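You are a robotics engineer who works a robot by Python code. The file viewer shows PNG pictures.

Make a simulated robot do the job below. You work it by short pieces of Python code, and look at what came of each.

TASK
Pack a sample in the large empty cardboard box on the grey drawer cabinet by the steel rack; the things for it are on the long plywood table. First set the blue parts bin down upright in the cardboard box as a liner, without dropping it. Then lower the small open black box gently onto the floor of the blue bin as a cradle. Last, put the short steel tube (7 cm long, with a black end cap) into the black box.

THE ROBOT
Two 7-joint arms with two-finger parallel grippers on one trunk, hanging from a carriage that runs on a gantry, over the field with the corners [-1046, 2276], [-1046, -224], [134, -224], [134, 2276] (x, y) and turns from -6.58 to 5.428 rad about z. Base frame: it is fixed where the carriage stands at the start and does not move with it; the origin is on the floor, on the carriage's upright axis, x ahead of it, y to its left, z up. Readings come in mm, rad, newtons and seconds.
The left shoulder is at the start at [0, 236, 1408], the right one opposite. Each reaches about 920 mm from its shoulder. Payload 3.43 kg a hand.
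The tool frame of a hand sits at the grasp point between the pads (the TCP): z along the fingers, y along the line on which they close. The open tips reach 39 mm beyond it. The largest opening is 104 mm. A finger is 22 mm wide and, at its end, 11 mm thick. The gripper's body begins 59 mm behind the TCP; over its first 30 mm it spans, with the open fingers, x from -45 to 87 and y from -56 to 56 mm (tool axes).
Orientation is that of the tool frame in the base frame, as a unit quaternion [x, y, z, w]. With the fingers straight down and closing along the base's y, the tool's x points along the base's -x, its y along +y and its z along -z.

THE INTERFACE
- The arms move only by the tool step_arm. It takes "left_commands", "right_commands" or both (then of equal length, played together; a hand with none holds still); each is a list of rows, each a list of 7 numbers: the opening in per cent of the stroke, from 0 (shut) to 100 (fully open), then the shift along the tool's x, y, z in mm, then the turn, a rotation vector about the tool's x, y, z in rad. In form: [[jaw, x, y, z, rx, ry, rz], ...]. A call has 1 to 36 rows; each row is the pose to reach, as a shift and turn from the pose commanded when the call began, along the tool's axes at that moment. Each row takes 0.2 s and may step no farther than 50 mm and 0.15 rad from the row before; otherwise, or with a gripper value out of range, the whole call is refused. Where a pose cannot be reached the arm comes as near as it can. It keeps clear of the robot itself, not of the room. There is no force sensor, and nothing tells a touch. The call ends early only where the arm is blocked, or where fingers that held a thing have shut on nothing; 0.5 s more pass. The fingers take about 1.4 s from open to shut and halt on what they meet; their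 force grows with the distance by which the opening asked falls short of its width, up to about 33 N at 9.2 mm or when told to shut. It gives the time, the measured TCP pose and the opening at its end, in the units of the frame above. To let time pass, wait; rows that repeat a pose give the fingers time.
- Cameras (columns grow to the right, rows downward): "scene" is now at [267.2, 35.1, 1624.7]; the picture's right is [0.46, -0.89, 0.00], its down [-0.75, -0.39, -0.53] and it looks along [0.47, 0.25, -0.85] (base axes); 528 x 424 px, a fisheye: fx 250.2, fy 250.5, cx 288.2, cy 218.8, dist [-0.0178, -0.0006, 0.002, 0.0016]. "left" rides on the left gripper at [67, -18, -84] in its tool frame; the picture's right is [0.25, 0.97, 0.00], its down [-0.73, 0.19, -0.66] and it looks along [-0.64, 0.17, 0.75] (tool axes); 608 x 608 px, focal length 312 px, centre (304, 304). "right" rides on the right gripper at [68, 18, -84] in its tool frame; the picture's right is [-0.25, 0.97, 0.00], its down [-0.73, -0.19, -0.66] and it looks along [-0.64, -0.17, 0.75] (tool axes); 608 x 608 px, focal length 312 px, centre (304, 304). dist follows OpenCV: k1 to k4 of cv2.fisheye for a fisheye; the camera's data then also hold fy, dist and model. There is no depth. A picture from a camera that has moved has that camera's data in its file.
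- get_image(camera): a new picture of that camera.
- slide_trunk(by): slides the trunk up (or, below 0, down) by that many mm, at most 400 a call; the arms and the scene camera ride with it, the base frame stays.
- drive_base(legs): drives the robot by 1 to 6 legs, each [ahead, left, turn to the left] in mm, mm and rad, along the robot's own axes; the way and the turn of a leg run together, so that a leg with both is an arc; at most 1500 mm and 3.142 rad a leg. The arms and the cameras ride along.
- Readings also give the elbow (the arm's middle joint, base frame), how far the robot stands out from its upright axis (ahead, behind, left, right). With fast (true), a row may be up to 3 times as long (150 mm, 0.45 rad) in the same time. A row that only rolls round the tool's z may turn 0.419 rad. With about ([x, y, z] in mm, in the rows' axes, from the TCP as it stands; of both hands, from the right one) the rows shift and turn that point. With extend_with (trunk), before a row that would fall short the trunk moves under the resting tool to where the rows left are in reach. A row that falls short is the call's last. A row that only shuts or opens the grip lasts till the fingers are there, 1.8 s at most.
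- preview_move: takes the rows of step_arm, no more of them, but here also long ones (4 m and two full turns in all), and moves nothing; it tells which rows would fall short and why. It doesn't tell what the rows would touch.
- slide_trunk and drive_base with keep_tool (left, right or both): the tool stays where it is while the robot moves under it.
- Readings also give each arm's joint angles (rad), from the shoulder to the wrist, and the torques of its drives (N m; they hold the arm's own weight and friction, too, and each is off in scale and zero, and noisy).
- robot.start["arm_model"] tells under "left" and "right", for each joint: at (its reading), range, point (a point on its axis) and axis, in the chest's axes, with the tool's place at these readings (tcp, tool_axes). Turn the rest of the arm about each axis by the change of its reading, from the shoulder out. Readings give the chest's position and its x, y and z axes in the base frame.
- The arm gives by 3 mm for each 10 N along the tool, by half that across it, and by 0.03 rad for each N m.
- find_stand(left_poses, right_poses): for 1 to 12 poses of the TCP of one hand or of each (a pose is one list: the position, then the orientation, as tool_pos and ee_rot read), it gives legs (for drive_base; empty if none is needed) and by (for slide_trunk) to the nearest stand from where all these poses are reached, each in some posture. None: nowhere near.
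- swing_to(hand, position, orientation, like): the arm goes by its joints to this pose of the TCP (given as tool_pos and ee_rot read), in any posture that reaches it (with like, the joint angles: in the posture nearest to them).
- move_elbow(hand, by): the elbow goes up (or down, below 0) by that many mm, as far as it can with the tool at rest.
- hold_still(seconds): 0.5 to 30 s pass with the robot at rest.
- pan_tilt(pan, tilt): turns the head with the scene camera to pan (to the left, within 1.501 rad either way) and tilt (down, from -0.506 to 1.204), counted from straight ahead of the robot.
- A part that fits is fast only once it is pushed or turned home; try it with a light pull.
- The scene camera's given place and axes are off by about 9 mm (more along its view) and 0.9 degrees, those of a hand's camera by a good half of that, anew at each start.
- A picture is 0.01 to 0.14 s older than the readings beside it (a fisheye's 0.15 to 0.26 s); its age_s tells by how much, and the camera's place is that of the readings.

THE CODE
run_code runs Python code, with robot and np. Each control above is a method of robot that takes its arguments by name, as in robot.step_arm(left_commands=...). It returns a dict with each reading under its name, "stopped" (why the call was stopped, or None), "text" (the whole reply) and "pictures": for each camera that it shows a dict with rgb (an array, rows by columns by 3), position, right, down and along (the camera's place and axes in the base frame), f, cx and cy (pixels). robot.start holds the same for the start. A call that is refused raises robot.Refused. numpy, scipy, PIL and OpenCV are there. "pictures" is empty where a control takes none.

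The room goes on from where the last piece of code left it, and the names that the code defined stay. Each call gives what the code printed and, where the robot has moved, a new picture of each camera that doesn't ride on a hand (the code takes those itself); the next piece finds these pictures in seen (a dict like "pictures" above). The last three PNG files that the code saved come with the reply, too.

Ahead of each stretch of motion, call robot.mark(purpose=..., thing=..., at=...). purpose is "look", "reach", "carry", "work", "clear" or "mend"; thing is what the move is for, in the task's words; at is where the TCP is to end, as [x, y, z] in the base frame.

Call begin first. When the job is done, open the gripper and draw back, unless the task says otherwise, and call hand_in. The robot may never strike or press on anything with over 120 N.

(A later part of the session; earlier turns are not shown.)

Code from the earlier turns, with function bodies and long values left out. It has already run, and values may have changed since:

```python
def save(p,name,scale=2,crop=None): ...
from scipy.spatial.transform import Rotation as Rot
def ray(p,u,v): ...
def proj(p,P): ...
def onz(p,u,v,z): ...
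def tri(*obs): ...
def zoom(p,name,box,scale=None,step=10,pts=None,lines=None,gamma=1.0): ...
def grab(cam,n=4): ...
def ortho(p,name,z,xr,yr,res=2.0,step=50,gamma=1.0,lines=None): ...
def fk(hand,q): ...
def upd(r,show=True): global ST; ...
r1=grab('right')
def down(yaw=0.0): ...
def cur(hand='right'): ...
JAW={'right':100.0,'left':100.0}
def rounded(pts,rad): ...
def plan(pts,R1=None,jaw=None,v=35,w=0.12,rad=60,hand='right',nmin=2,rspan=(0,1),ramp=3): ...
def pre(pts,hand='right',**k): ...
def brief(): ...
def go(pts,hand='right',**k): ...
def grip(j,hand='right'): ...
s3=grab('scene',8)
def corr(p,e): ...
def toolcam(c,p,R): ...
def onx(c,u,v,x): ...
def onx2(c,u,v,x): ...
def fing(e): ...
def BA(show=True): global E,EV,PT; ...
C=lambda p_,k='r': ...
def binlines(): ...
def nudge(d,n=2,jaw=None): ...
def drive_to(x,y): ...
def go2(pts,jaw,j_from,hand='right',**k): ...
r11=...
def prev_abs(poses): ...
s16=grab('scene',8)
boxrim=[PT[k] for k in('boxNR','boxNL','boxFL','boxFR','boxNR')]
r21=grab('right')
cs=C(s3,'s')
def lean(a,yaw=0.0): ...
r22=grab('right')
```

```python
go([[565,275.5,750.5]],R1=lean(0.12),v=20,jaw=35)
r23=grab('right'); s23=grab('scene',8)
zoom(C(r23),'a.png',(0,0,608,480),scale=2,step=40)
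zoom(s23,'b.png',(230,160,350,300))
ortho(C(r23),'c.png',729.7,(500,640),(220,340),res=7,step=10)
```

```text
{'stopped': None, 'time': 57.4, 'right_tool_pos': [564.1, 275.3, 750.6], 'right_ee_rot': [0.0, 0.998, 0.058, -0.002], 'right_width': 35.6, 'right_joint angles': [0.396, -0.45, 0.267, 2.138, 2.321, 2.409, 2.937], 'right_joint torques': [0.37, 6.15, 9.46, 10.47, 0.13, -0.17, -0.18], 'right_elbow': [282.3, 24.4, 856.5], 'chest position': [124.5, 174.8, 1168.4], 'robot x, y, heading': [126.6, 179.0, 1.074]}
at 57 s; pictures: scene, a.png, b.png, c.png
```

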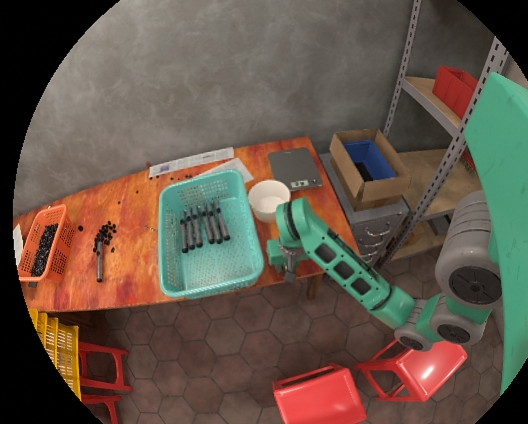

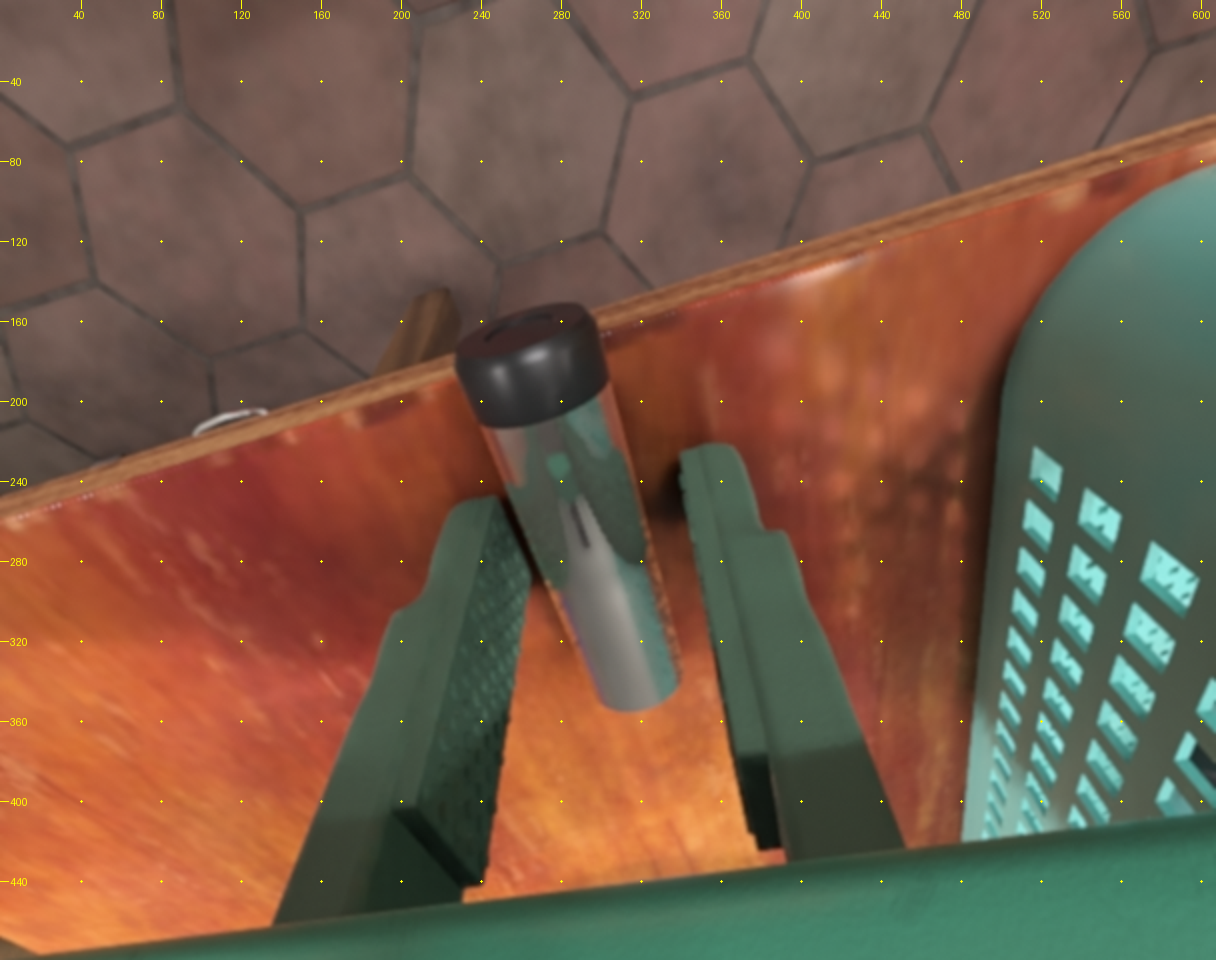

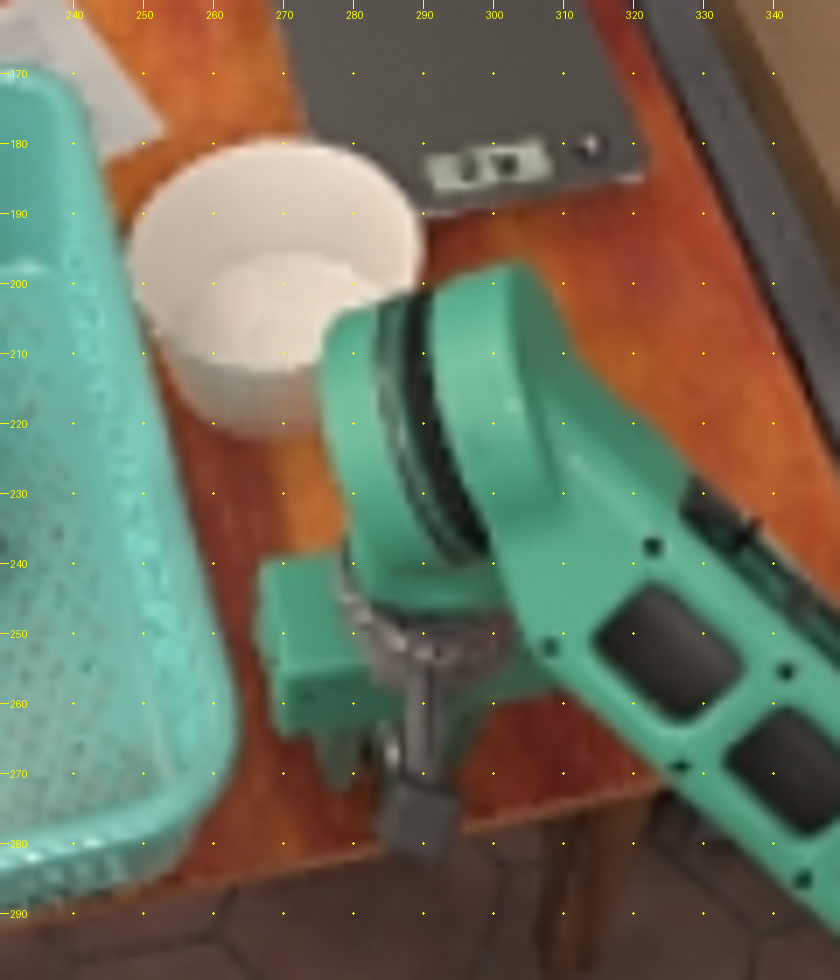

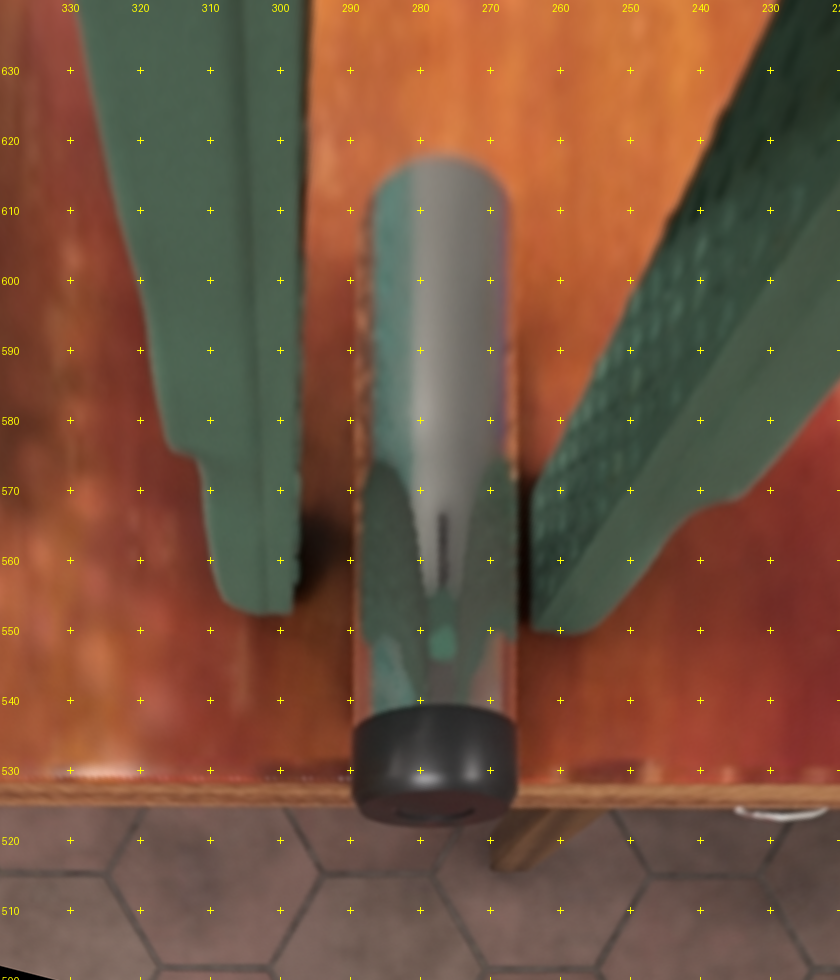

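```python
grip(12)
G2=cur(); r24=grab('right')
zoom(C(r24),'a.png',(0,0,608,480),scale=2,step=40)
ortho(C(r24),'c.png',729.7,(500,640),(220,340),res=7,step=10)
ortho(C(r21),'b.png',626+35,(830,1000),(-190,-80),res=6,step=10,gamma=0.6)
pre([[565,263,855],[760,40,862],[912,-135,862],[912,-135,780]],R1=down(0),rspan=(0.15,0.7),v=40,rad=50)
```

```text
{'stopped': None, 'time': 58.6, 'right_tool_pos': [565.5, 275.6, 747.3], 'right_ee_rot': [0.001, 0.998, 0.06, -0.001], 'right_width': 22.3, 'right_joint angles': [0.401, -0.452, 0.257, 2.142, 2.342, 2.384, 2.951], 'right_joint torques': [0.81, 6.34, 10.51, 14.24, 0.3, 0.04, -0.07], 'right_elbow': [280.7, 22.3, 857.1], 'chest position': [124.6, 175.3, 1168.1], 'robot x, y, heading': [126.6, 179.0, 1.074]}
21 rows: every row is in reach
at 59 s; pictures: scene, a.png, c.png, b.png
```

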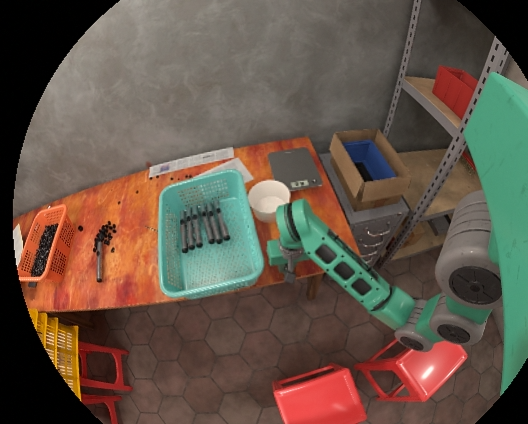

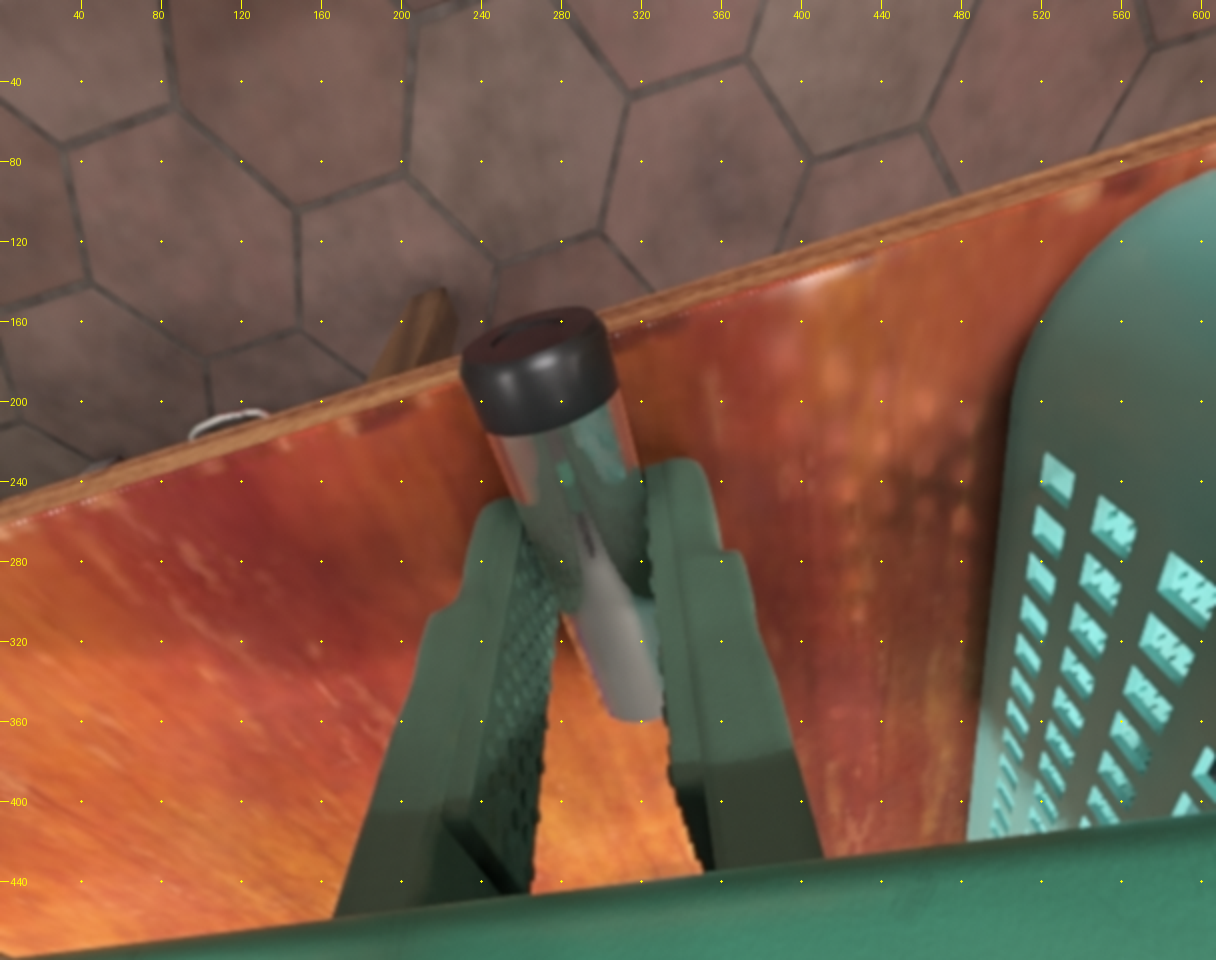

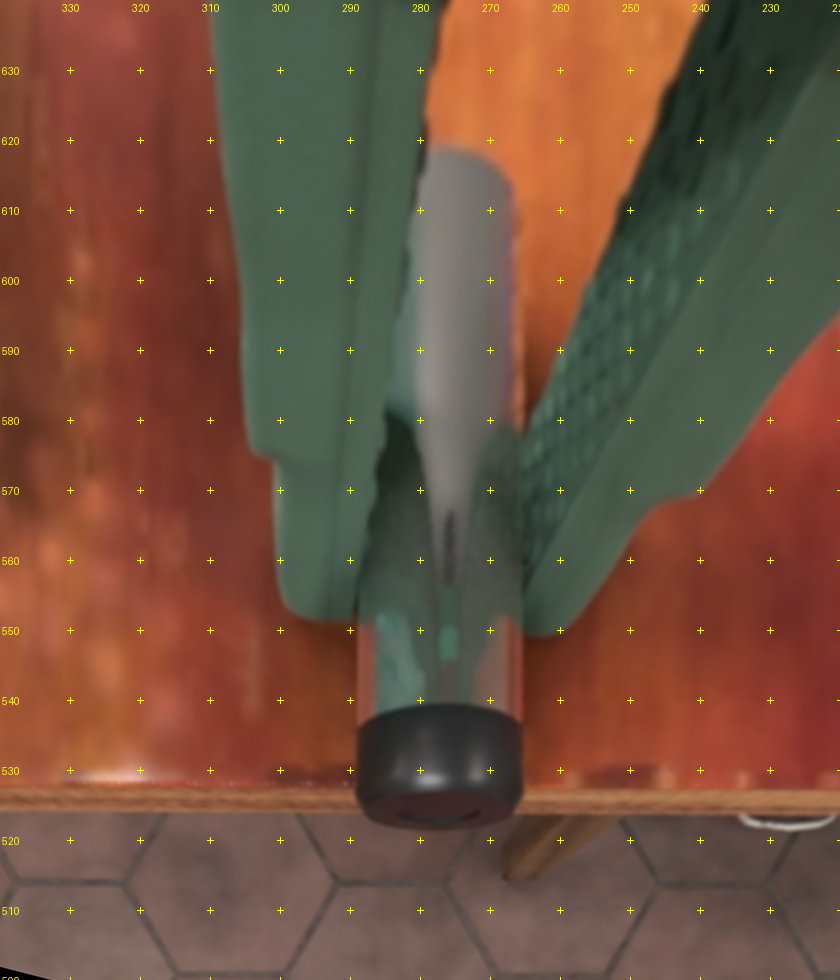

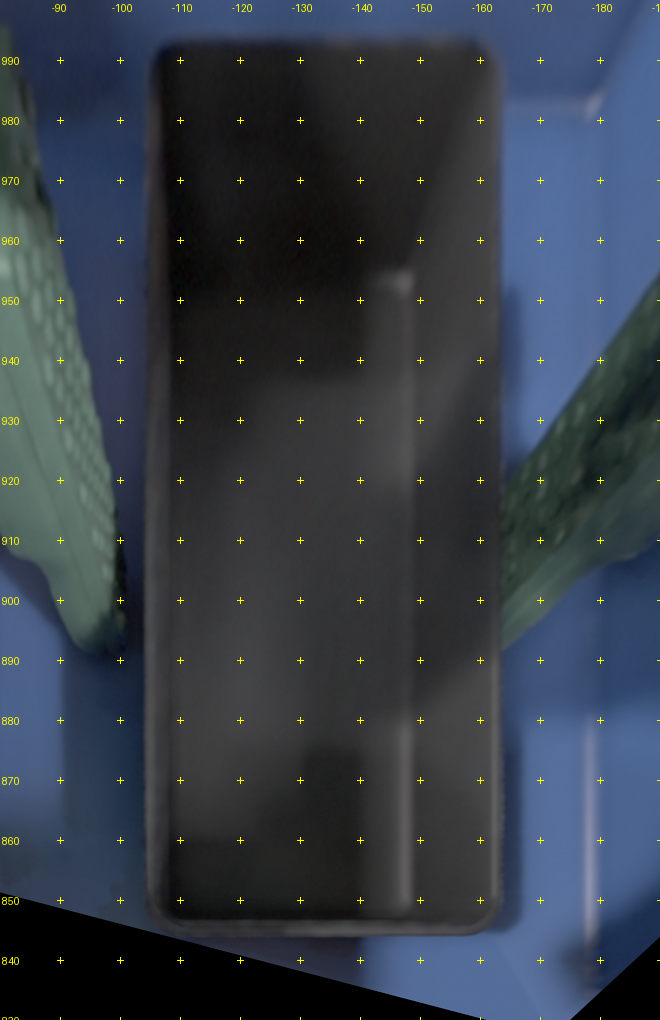

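```python
robot.mark(purpose='carry',thing='short steel tube',at=[915,-134,659])
go([[565,262,858],[760,40,864],[915,-134,864],[915,-134,765]],R1=down(0),rspan=(0.15,0.7),v=38,rad=45)
r25=grab('right')
zoom(C(r25),'a.png',(0,0,608,480),scale=2,step=40,gamma=0.7)
ortho(C(r25),'b.png',661,(830,1000),(-190,-80),res=6,step=10,gamma=0.6)
```

```text
{'stopped': None, 'time': 63.5, 'right_tool_pos': [917.2, -133.6, 766.1], 'right_ee_rot': [-0.001, 1.0, 0.0, 0.001], 'right_width': 22.3, 'right_joint angles': [1.398, 0.541, 0.429, 0.73, 2.428, 2.098, 2.1], 'right_joint torques': [0.45, 21.15, 19.34, 15.0, 0.08, 0.06, -0.04], 'right_elbow': [555.1, -11.8, 971.3], 'chest position': [123.0, 175.7, 1169.2], 'robot x, y, heading': [126.6, 179.0, 1.074]}
at 63 s; pictures: scene, a.png, b.png
```

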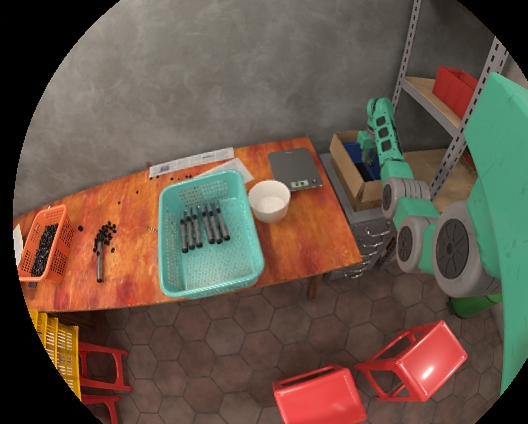

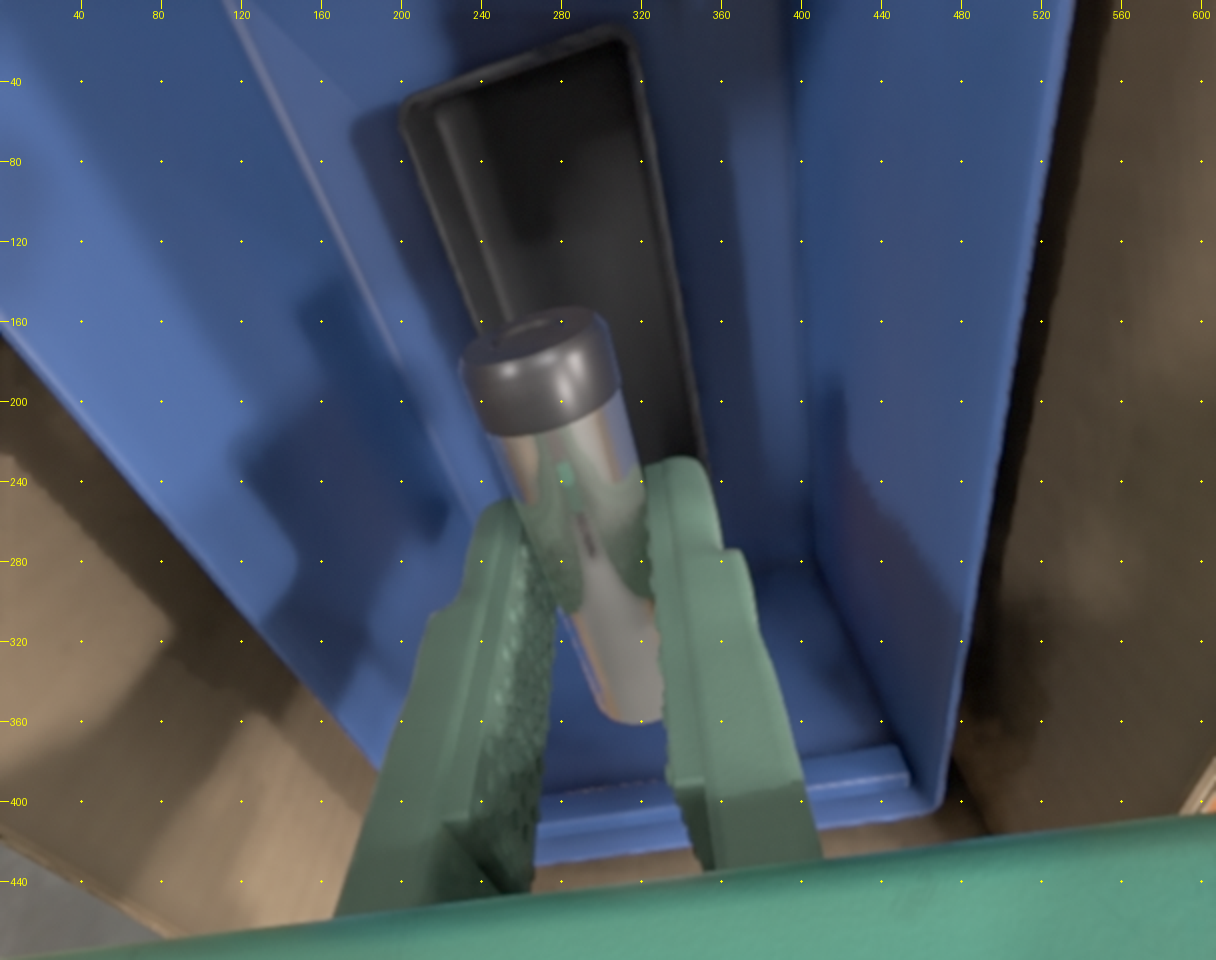

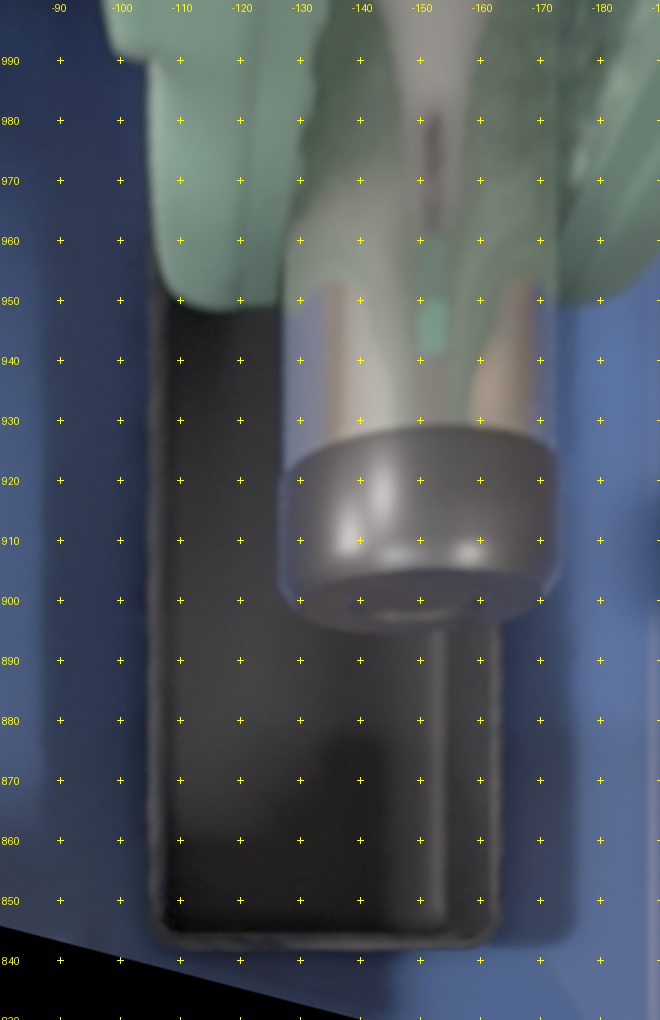

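```python
go([[916.5,-134,692]],v=20)
r26=grab('right')
zoom(C(r26),'a.png',(0,0,608,480),scale=2,step=40,gamma=0.7)
ortho(C(r26),'b.png',661,(830,1000),(-190,-80),res=6,step=10,gamma=0.6)
```

```text
{'stopped': None, 'time': 65.1, 'right_tool_pos': [914.2, -132.2, 691.3], 'right_ee_rot': [-0.001, 1.0, 0.0, 0.001], 'right_width': 22.3, 'right_joint angles': [1.4, 0.606, 0.264, 0.661, 2.559, 1.848, 2.231], 'right_joint torques': [0.13, 21.01, 18.51, 15.15, -0.05, 0.17, -0.09], 'right_elbow': [557.4, -14.1, 961.1], 'chest position': [123.2, 175.7, 1169.2], 'robot x, y, heading': [126.6, 179.0, 1.074]}
at 65 s; pictures: scene, a.png, b.png
```

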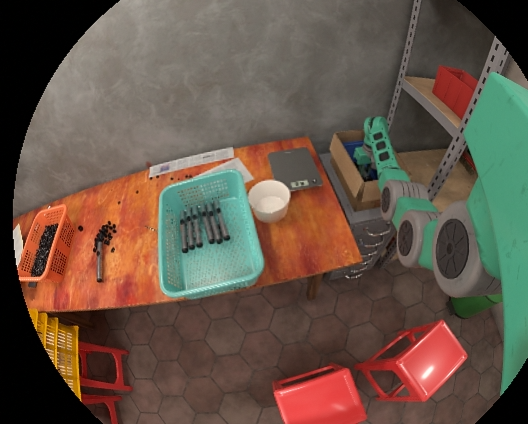

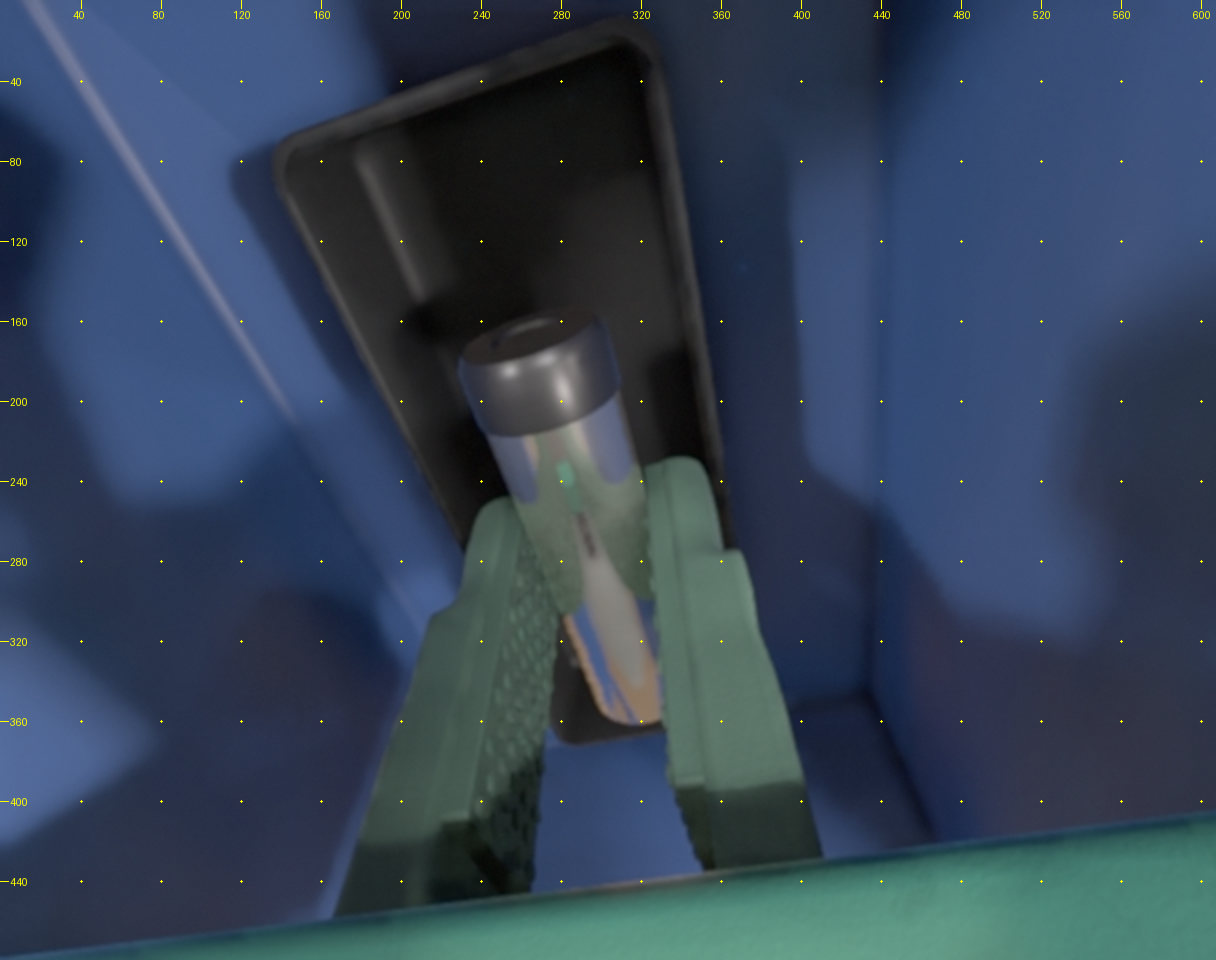

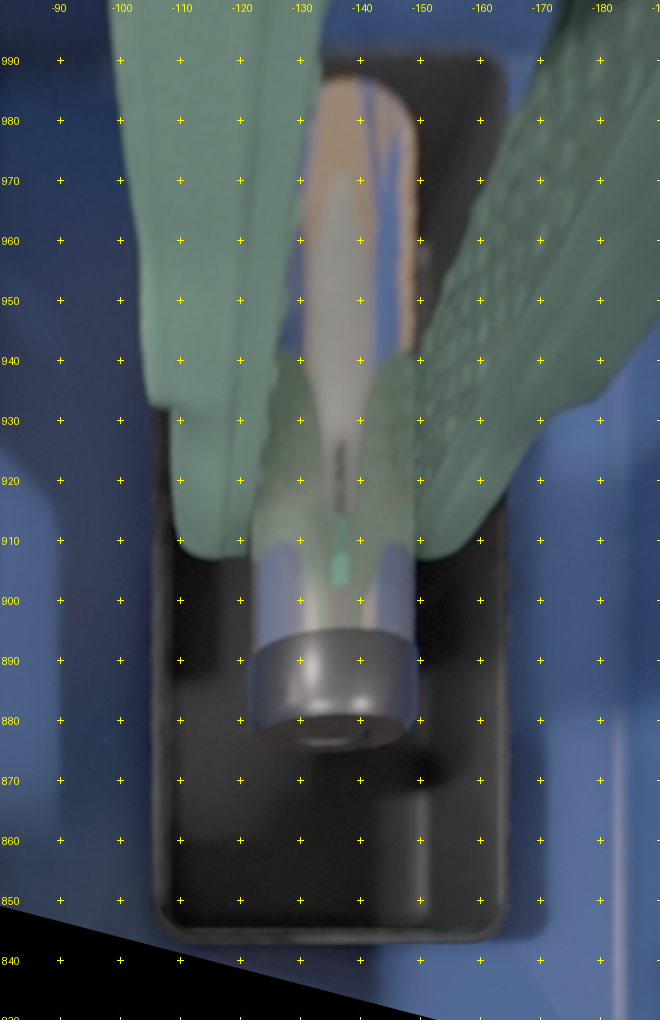

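```python
p,R=cur()
rows=[[JAW['right']]+list(map(float,R.inv().apply(d)))+[0,0,0] for d in ([0.5,-1.6,-4],[1,-2,-11],[1,-2,-18],[1,-2,-24],[1,-2,-28.5],[1,-2,-31.5],[1,-2,-33.5])]
upd(robot.step_arm(right_commands=rows),False); brief()
r27=grab('right')
zoom(C(r27),'a.png',(0,0,608,480),scale=2,step=40,gamma=0.7)
ortho(C(r27),'b.png',661,(830,1000),(-190,-80),res=6,step=10,gamma=0.6)
```

```text
{'stopped': None, 'time': 66.8, 'right_tool_pos': [916.7, -136.8, 661.7], 'right_ee_rot': [-0.001, 1.0, 0.0, 0.0], 'right_width': 22.3, 'right_joint angles': [1.405, 0.691, 0.161, 0.576, 2.618, 1.714, 2.286], 'right_joint torques': [1.12, 20.88, 16.35, 13.27, 0.04, -0.12, -0.2], 'right_elbow': [570.0, -18.4, 965.1], 'chest position': [124.7, 174.5, 1168.2], 'robot x, y, heading': [126.6, 179.0, 1.074]}
at 67 s; pictures: scene, a.png, b.png
```

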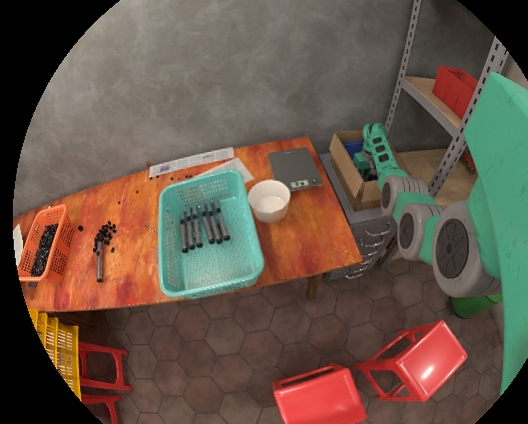

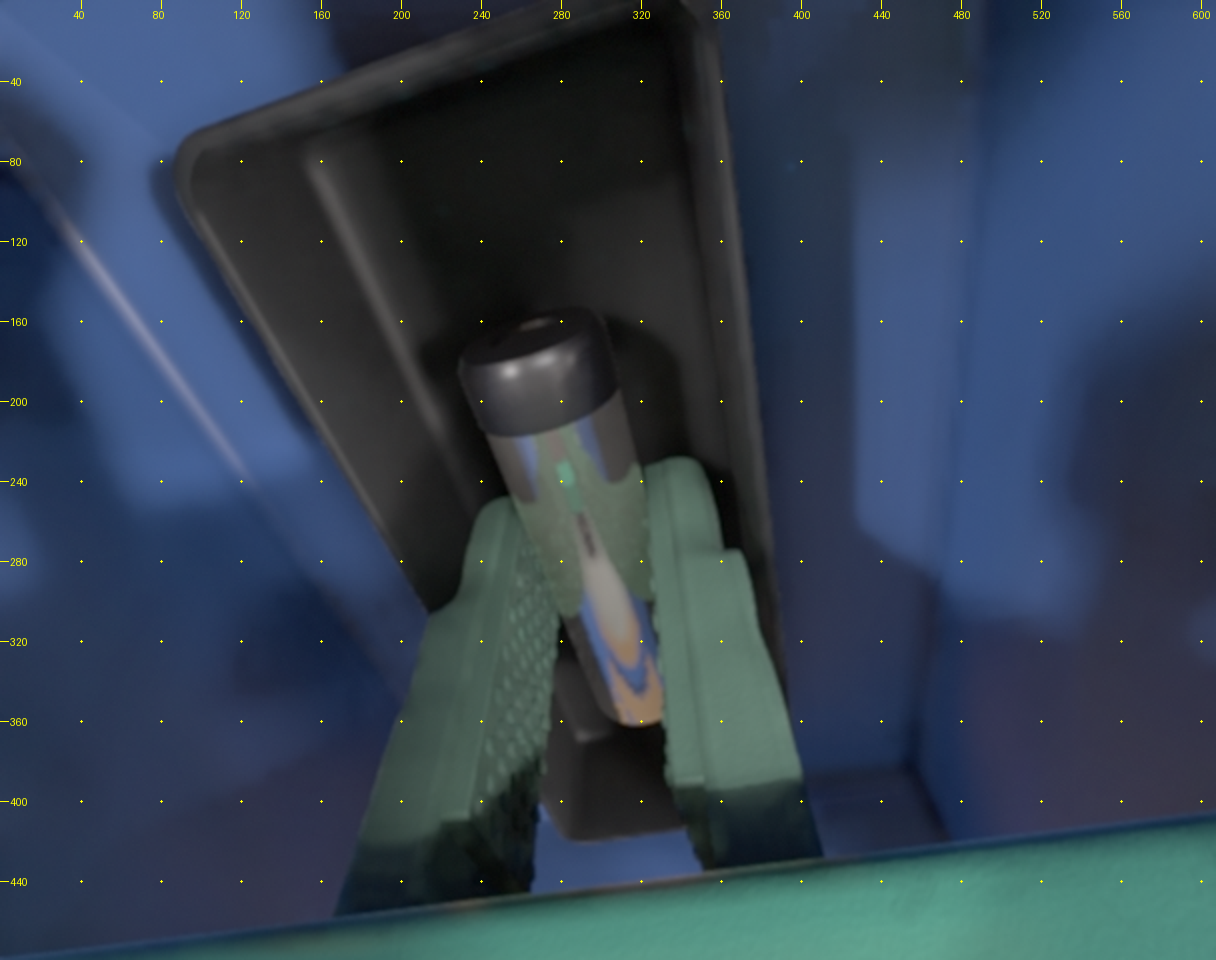

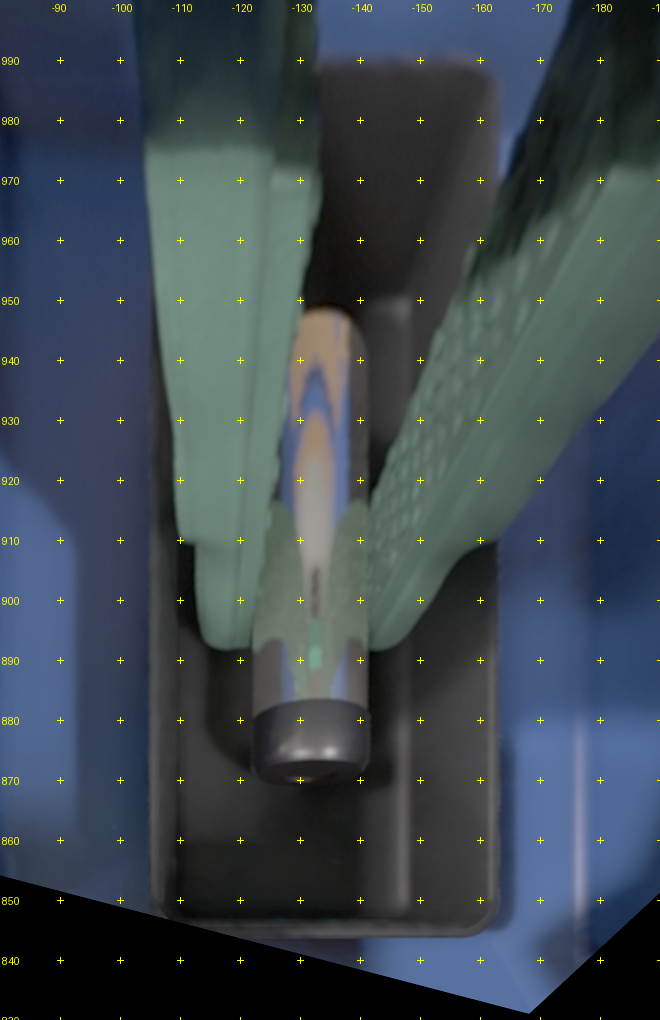

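```python
robot.mark(purpose='clear',thing='short steel tube',at=[850,-125,930])
grip(27)
r28=grab('right',2)
zoom(C(r28),'a.png',(0,0,608,480),scale=1,step=40,gamma=0.7)
p,R=cur()
ds=[[0,1,4],[0,1.5,12],[0,1.5,24],[0,1.5,40],[0,1.5,62],[0,1.5,90],[0,1.5,122],[0,1.5,156],[-4,2,189],[-17,4,218],[-35,7,241],[-52,9,257],[-62,11,265],[-66,12,268]]
upd(robot.step_arm(right_commands=[[27]+list(map(float,R.inv().apply(d)))+[0,0,0] for d in ds]),False); brief()
r29=grab('right'); s29=grab('scene',8)
zoom(C(r29),'b.png',(0,0,608,480),scale=2,step=40,gamma=0.7,lines=[boxrim])
save(s29,'c.png',2.5)
```

```text
{'stopped': None, 'time': 67.6, 'right_tool_pos': [915.9, -136.1, 660.9], 'right_ee_rot': [-0.001, 1.0, 0.0, 0.0], 'right_width': 27.1, 'right_joint angles': [1.405, 0.691, 0.161, 0.576, 2.62, 1.712, 2.288], 'right_joint torques': [0.65, 20.89, 17.09, 14.19, -0.09, 0.09, -0.14], 'right_elbow': [568.3, -19.5, 966.9], 'chest position': [124.4, 174.5, 1168.1], 'robot x, y, heading': [126.6, 179.0, 1.074]}
{'stopped': None, 'time': 70.9, 'right_tool_pos': [850.8, -124.6, 925.2], 'right_ee_rot': [-0.001, 1.0, 0.001, 0.001], 'right_width': 27.6, 'right_joint angles': [1.422, 0.211, 1.075, 0.763, 1.901, 2.806, 1.55], 'right_joint torques': [0.63, 18.86, 18.47, 13.95, -0.06, 0.13, -0.14], 'right_elbow': [519.5, -5.1, 1001.9], 'chest position': [124.4, 174.5, 1168.1], 'robot x, y, heading': [126.6, 179.0, 1.074]}
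at 71 s; pictures: scene, a.png, b.png, c.png
```

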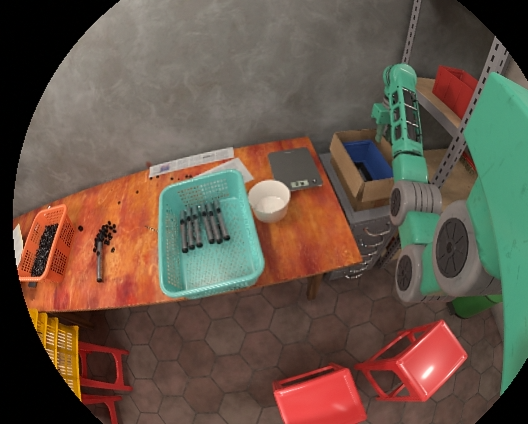

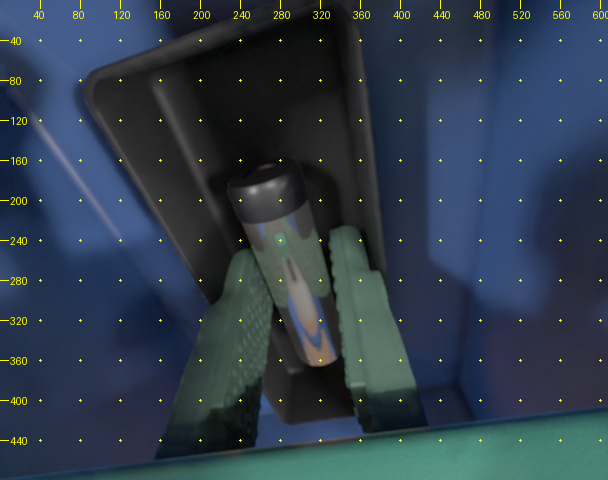

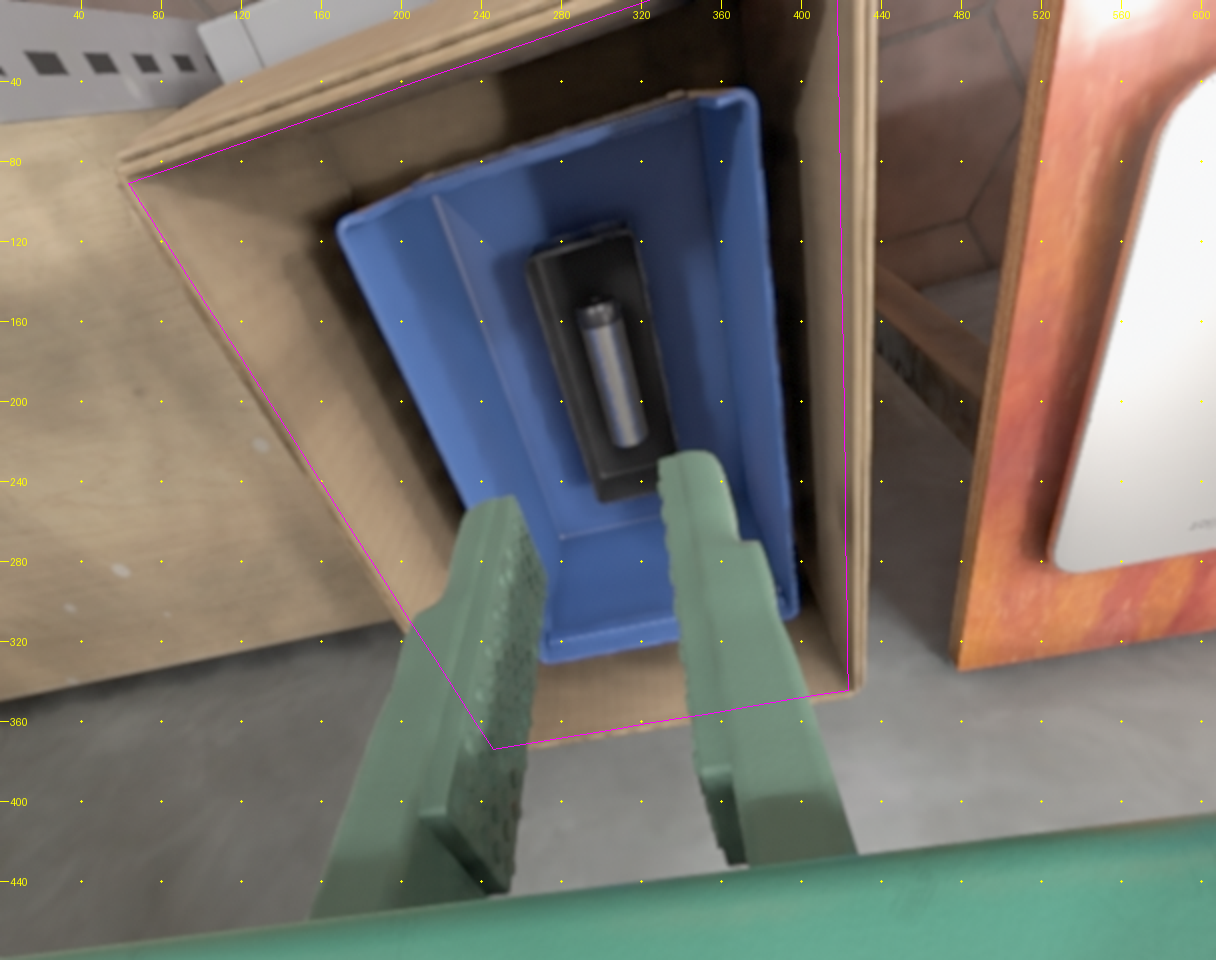

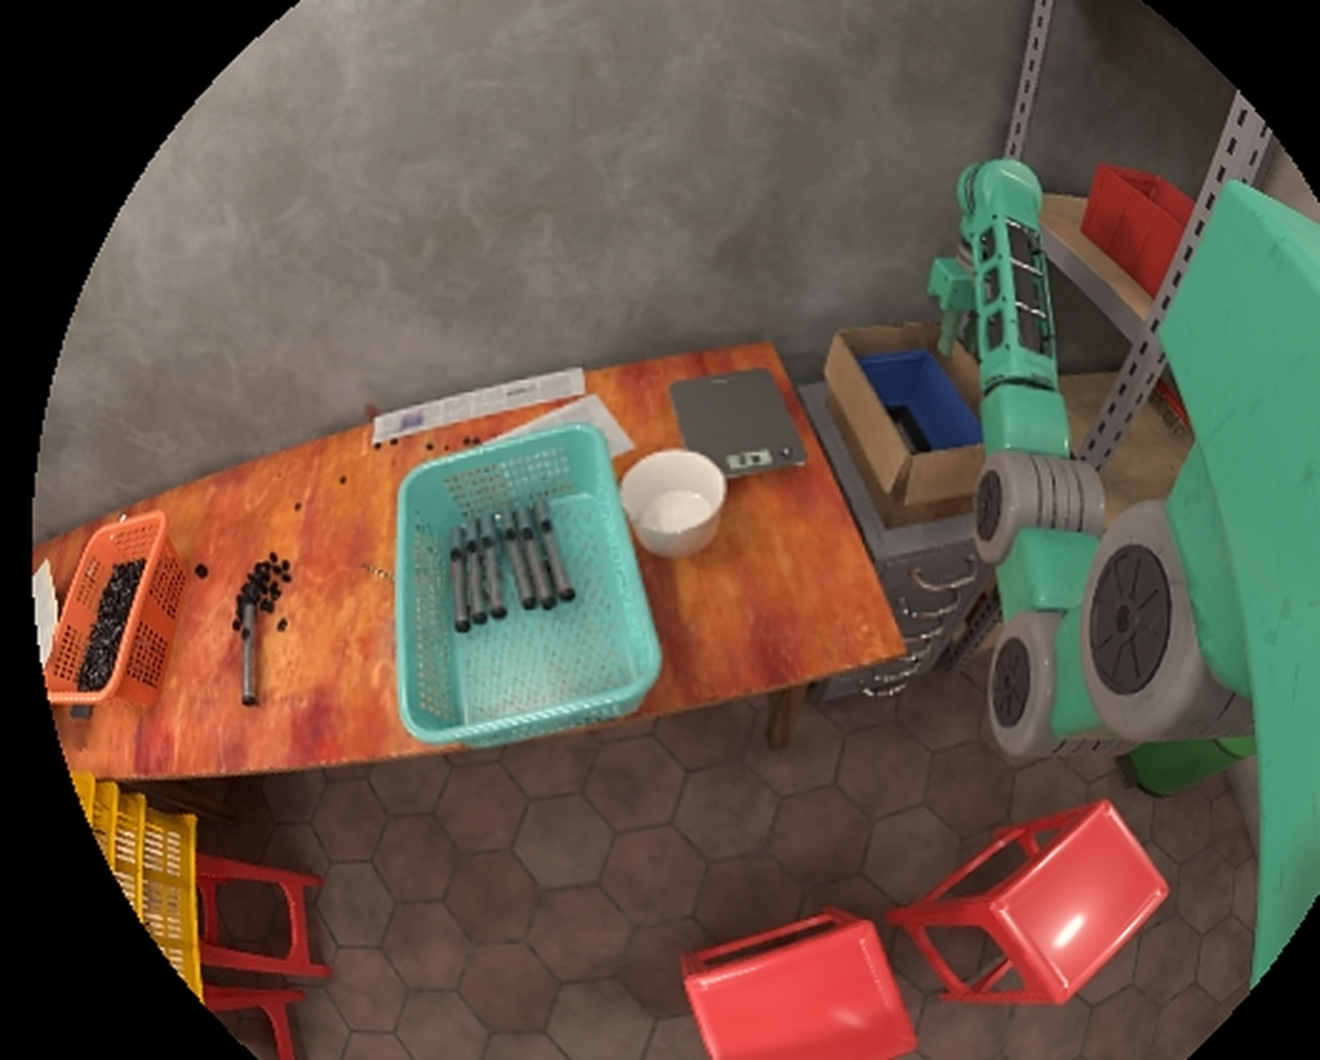

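```python
robot.mark(purpose='clear',thing='cardboard box',at=[745,-85,915])
if pre([[745,-85,915]],jaw=100,v=28)['every row is in reach'] is not False:
    go([[745,-85,915]],jaw=100,v=28)
r30=grab('right',2); zoom(r30,'a.png',(0,0,608,480),scale=2,step=40,gamma=0.8)
```

```text
8 rows: every row is in reach
{'stopped': None, 'time': 72.9, 'right_tool_pos': [744.3, -84.2, 917.0], 'right_ee_rot': [0.0, 1.0, -0.002, 0.003], 'right_width': 103.9, 'right_joint angles': [1.417, -0.463, 1.538, 0.997, 1.827, 2.88, 1.485], 'right_joint torques': [1.15, 12.34, 18.07, 13.69, 0.05, 0.09, -0.22], 'right_elbow': [416.2, 35.0, 982.7], 'chest position': [124.7, 174.5, 1172.4], 'robot x, y, heading': [126.6, 179.0, 1.074]}
at 73 s; pictures: scene, a.png
```

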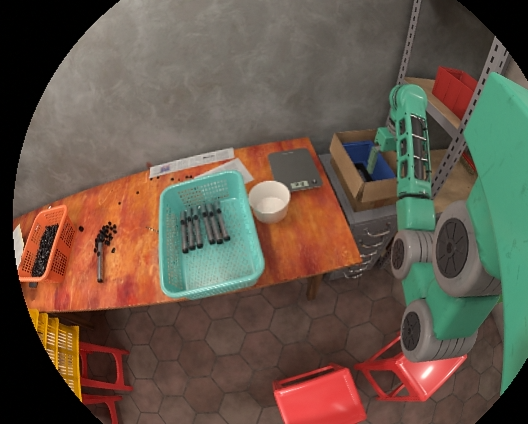

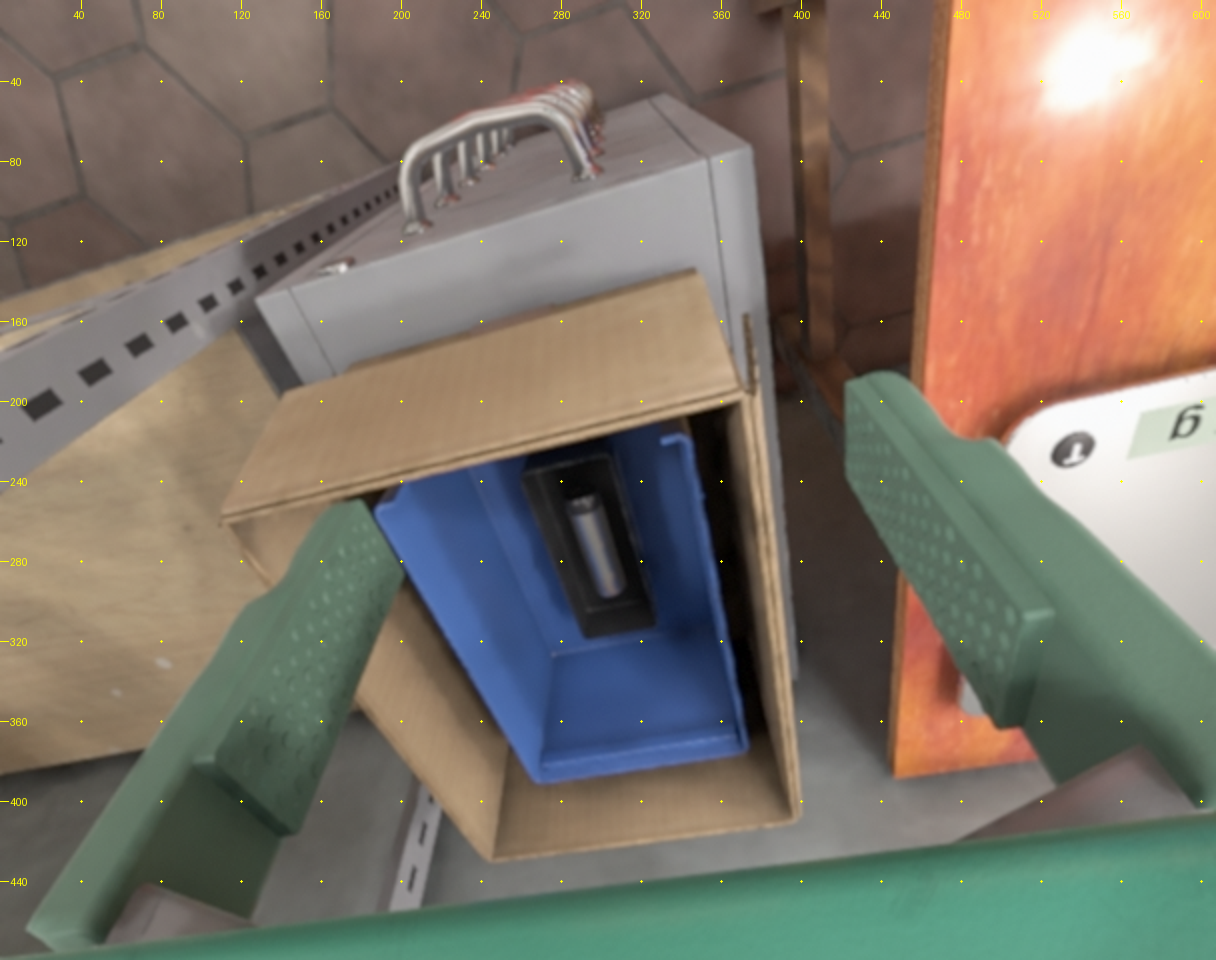

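Request:
hand_in()

```text
Handed in.
```

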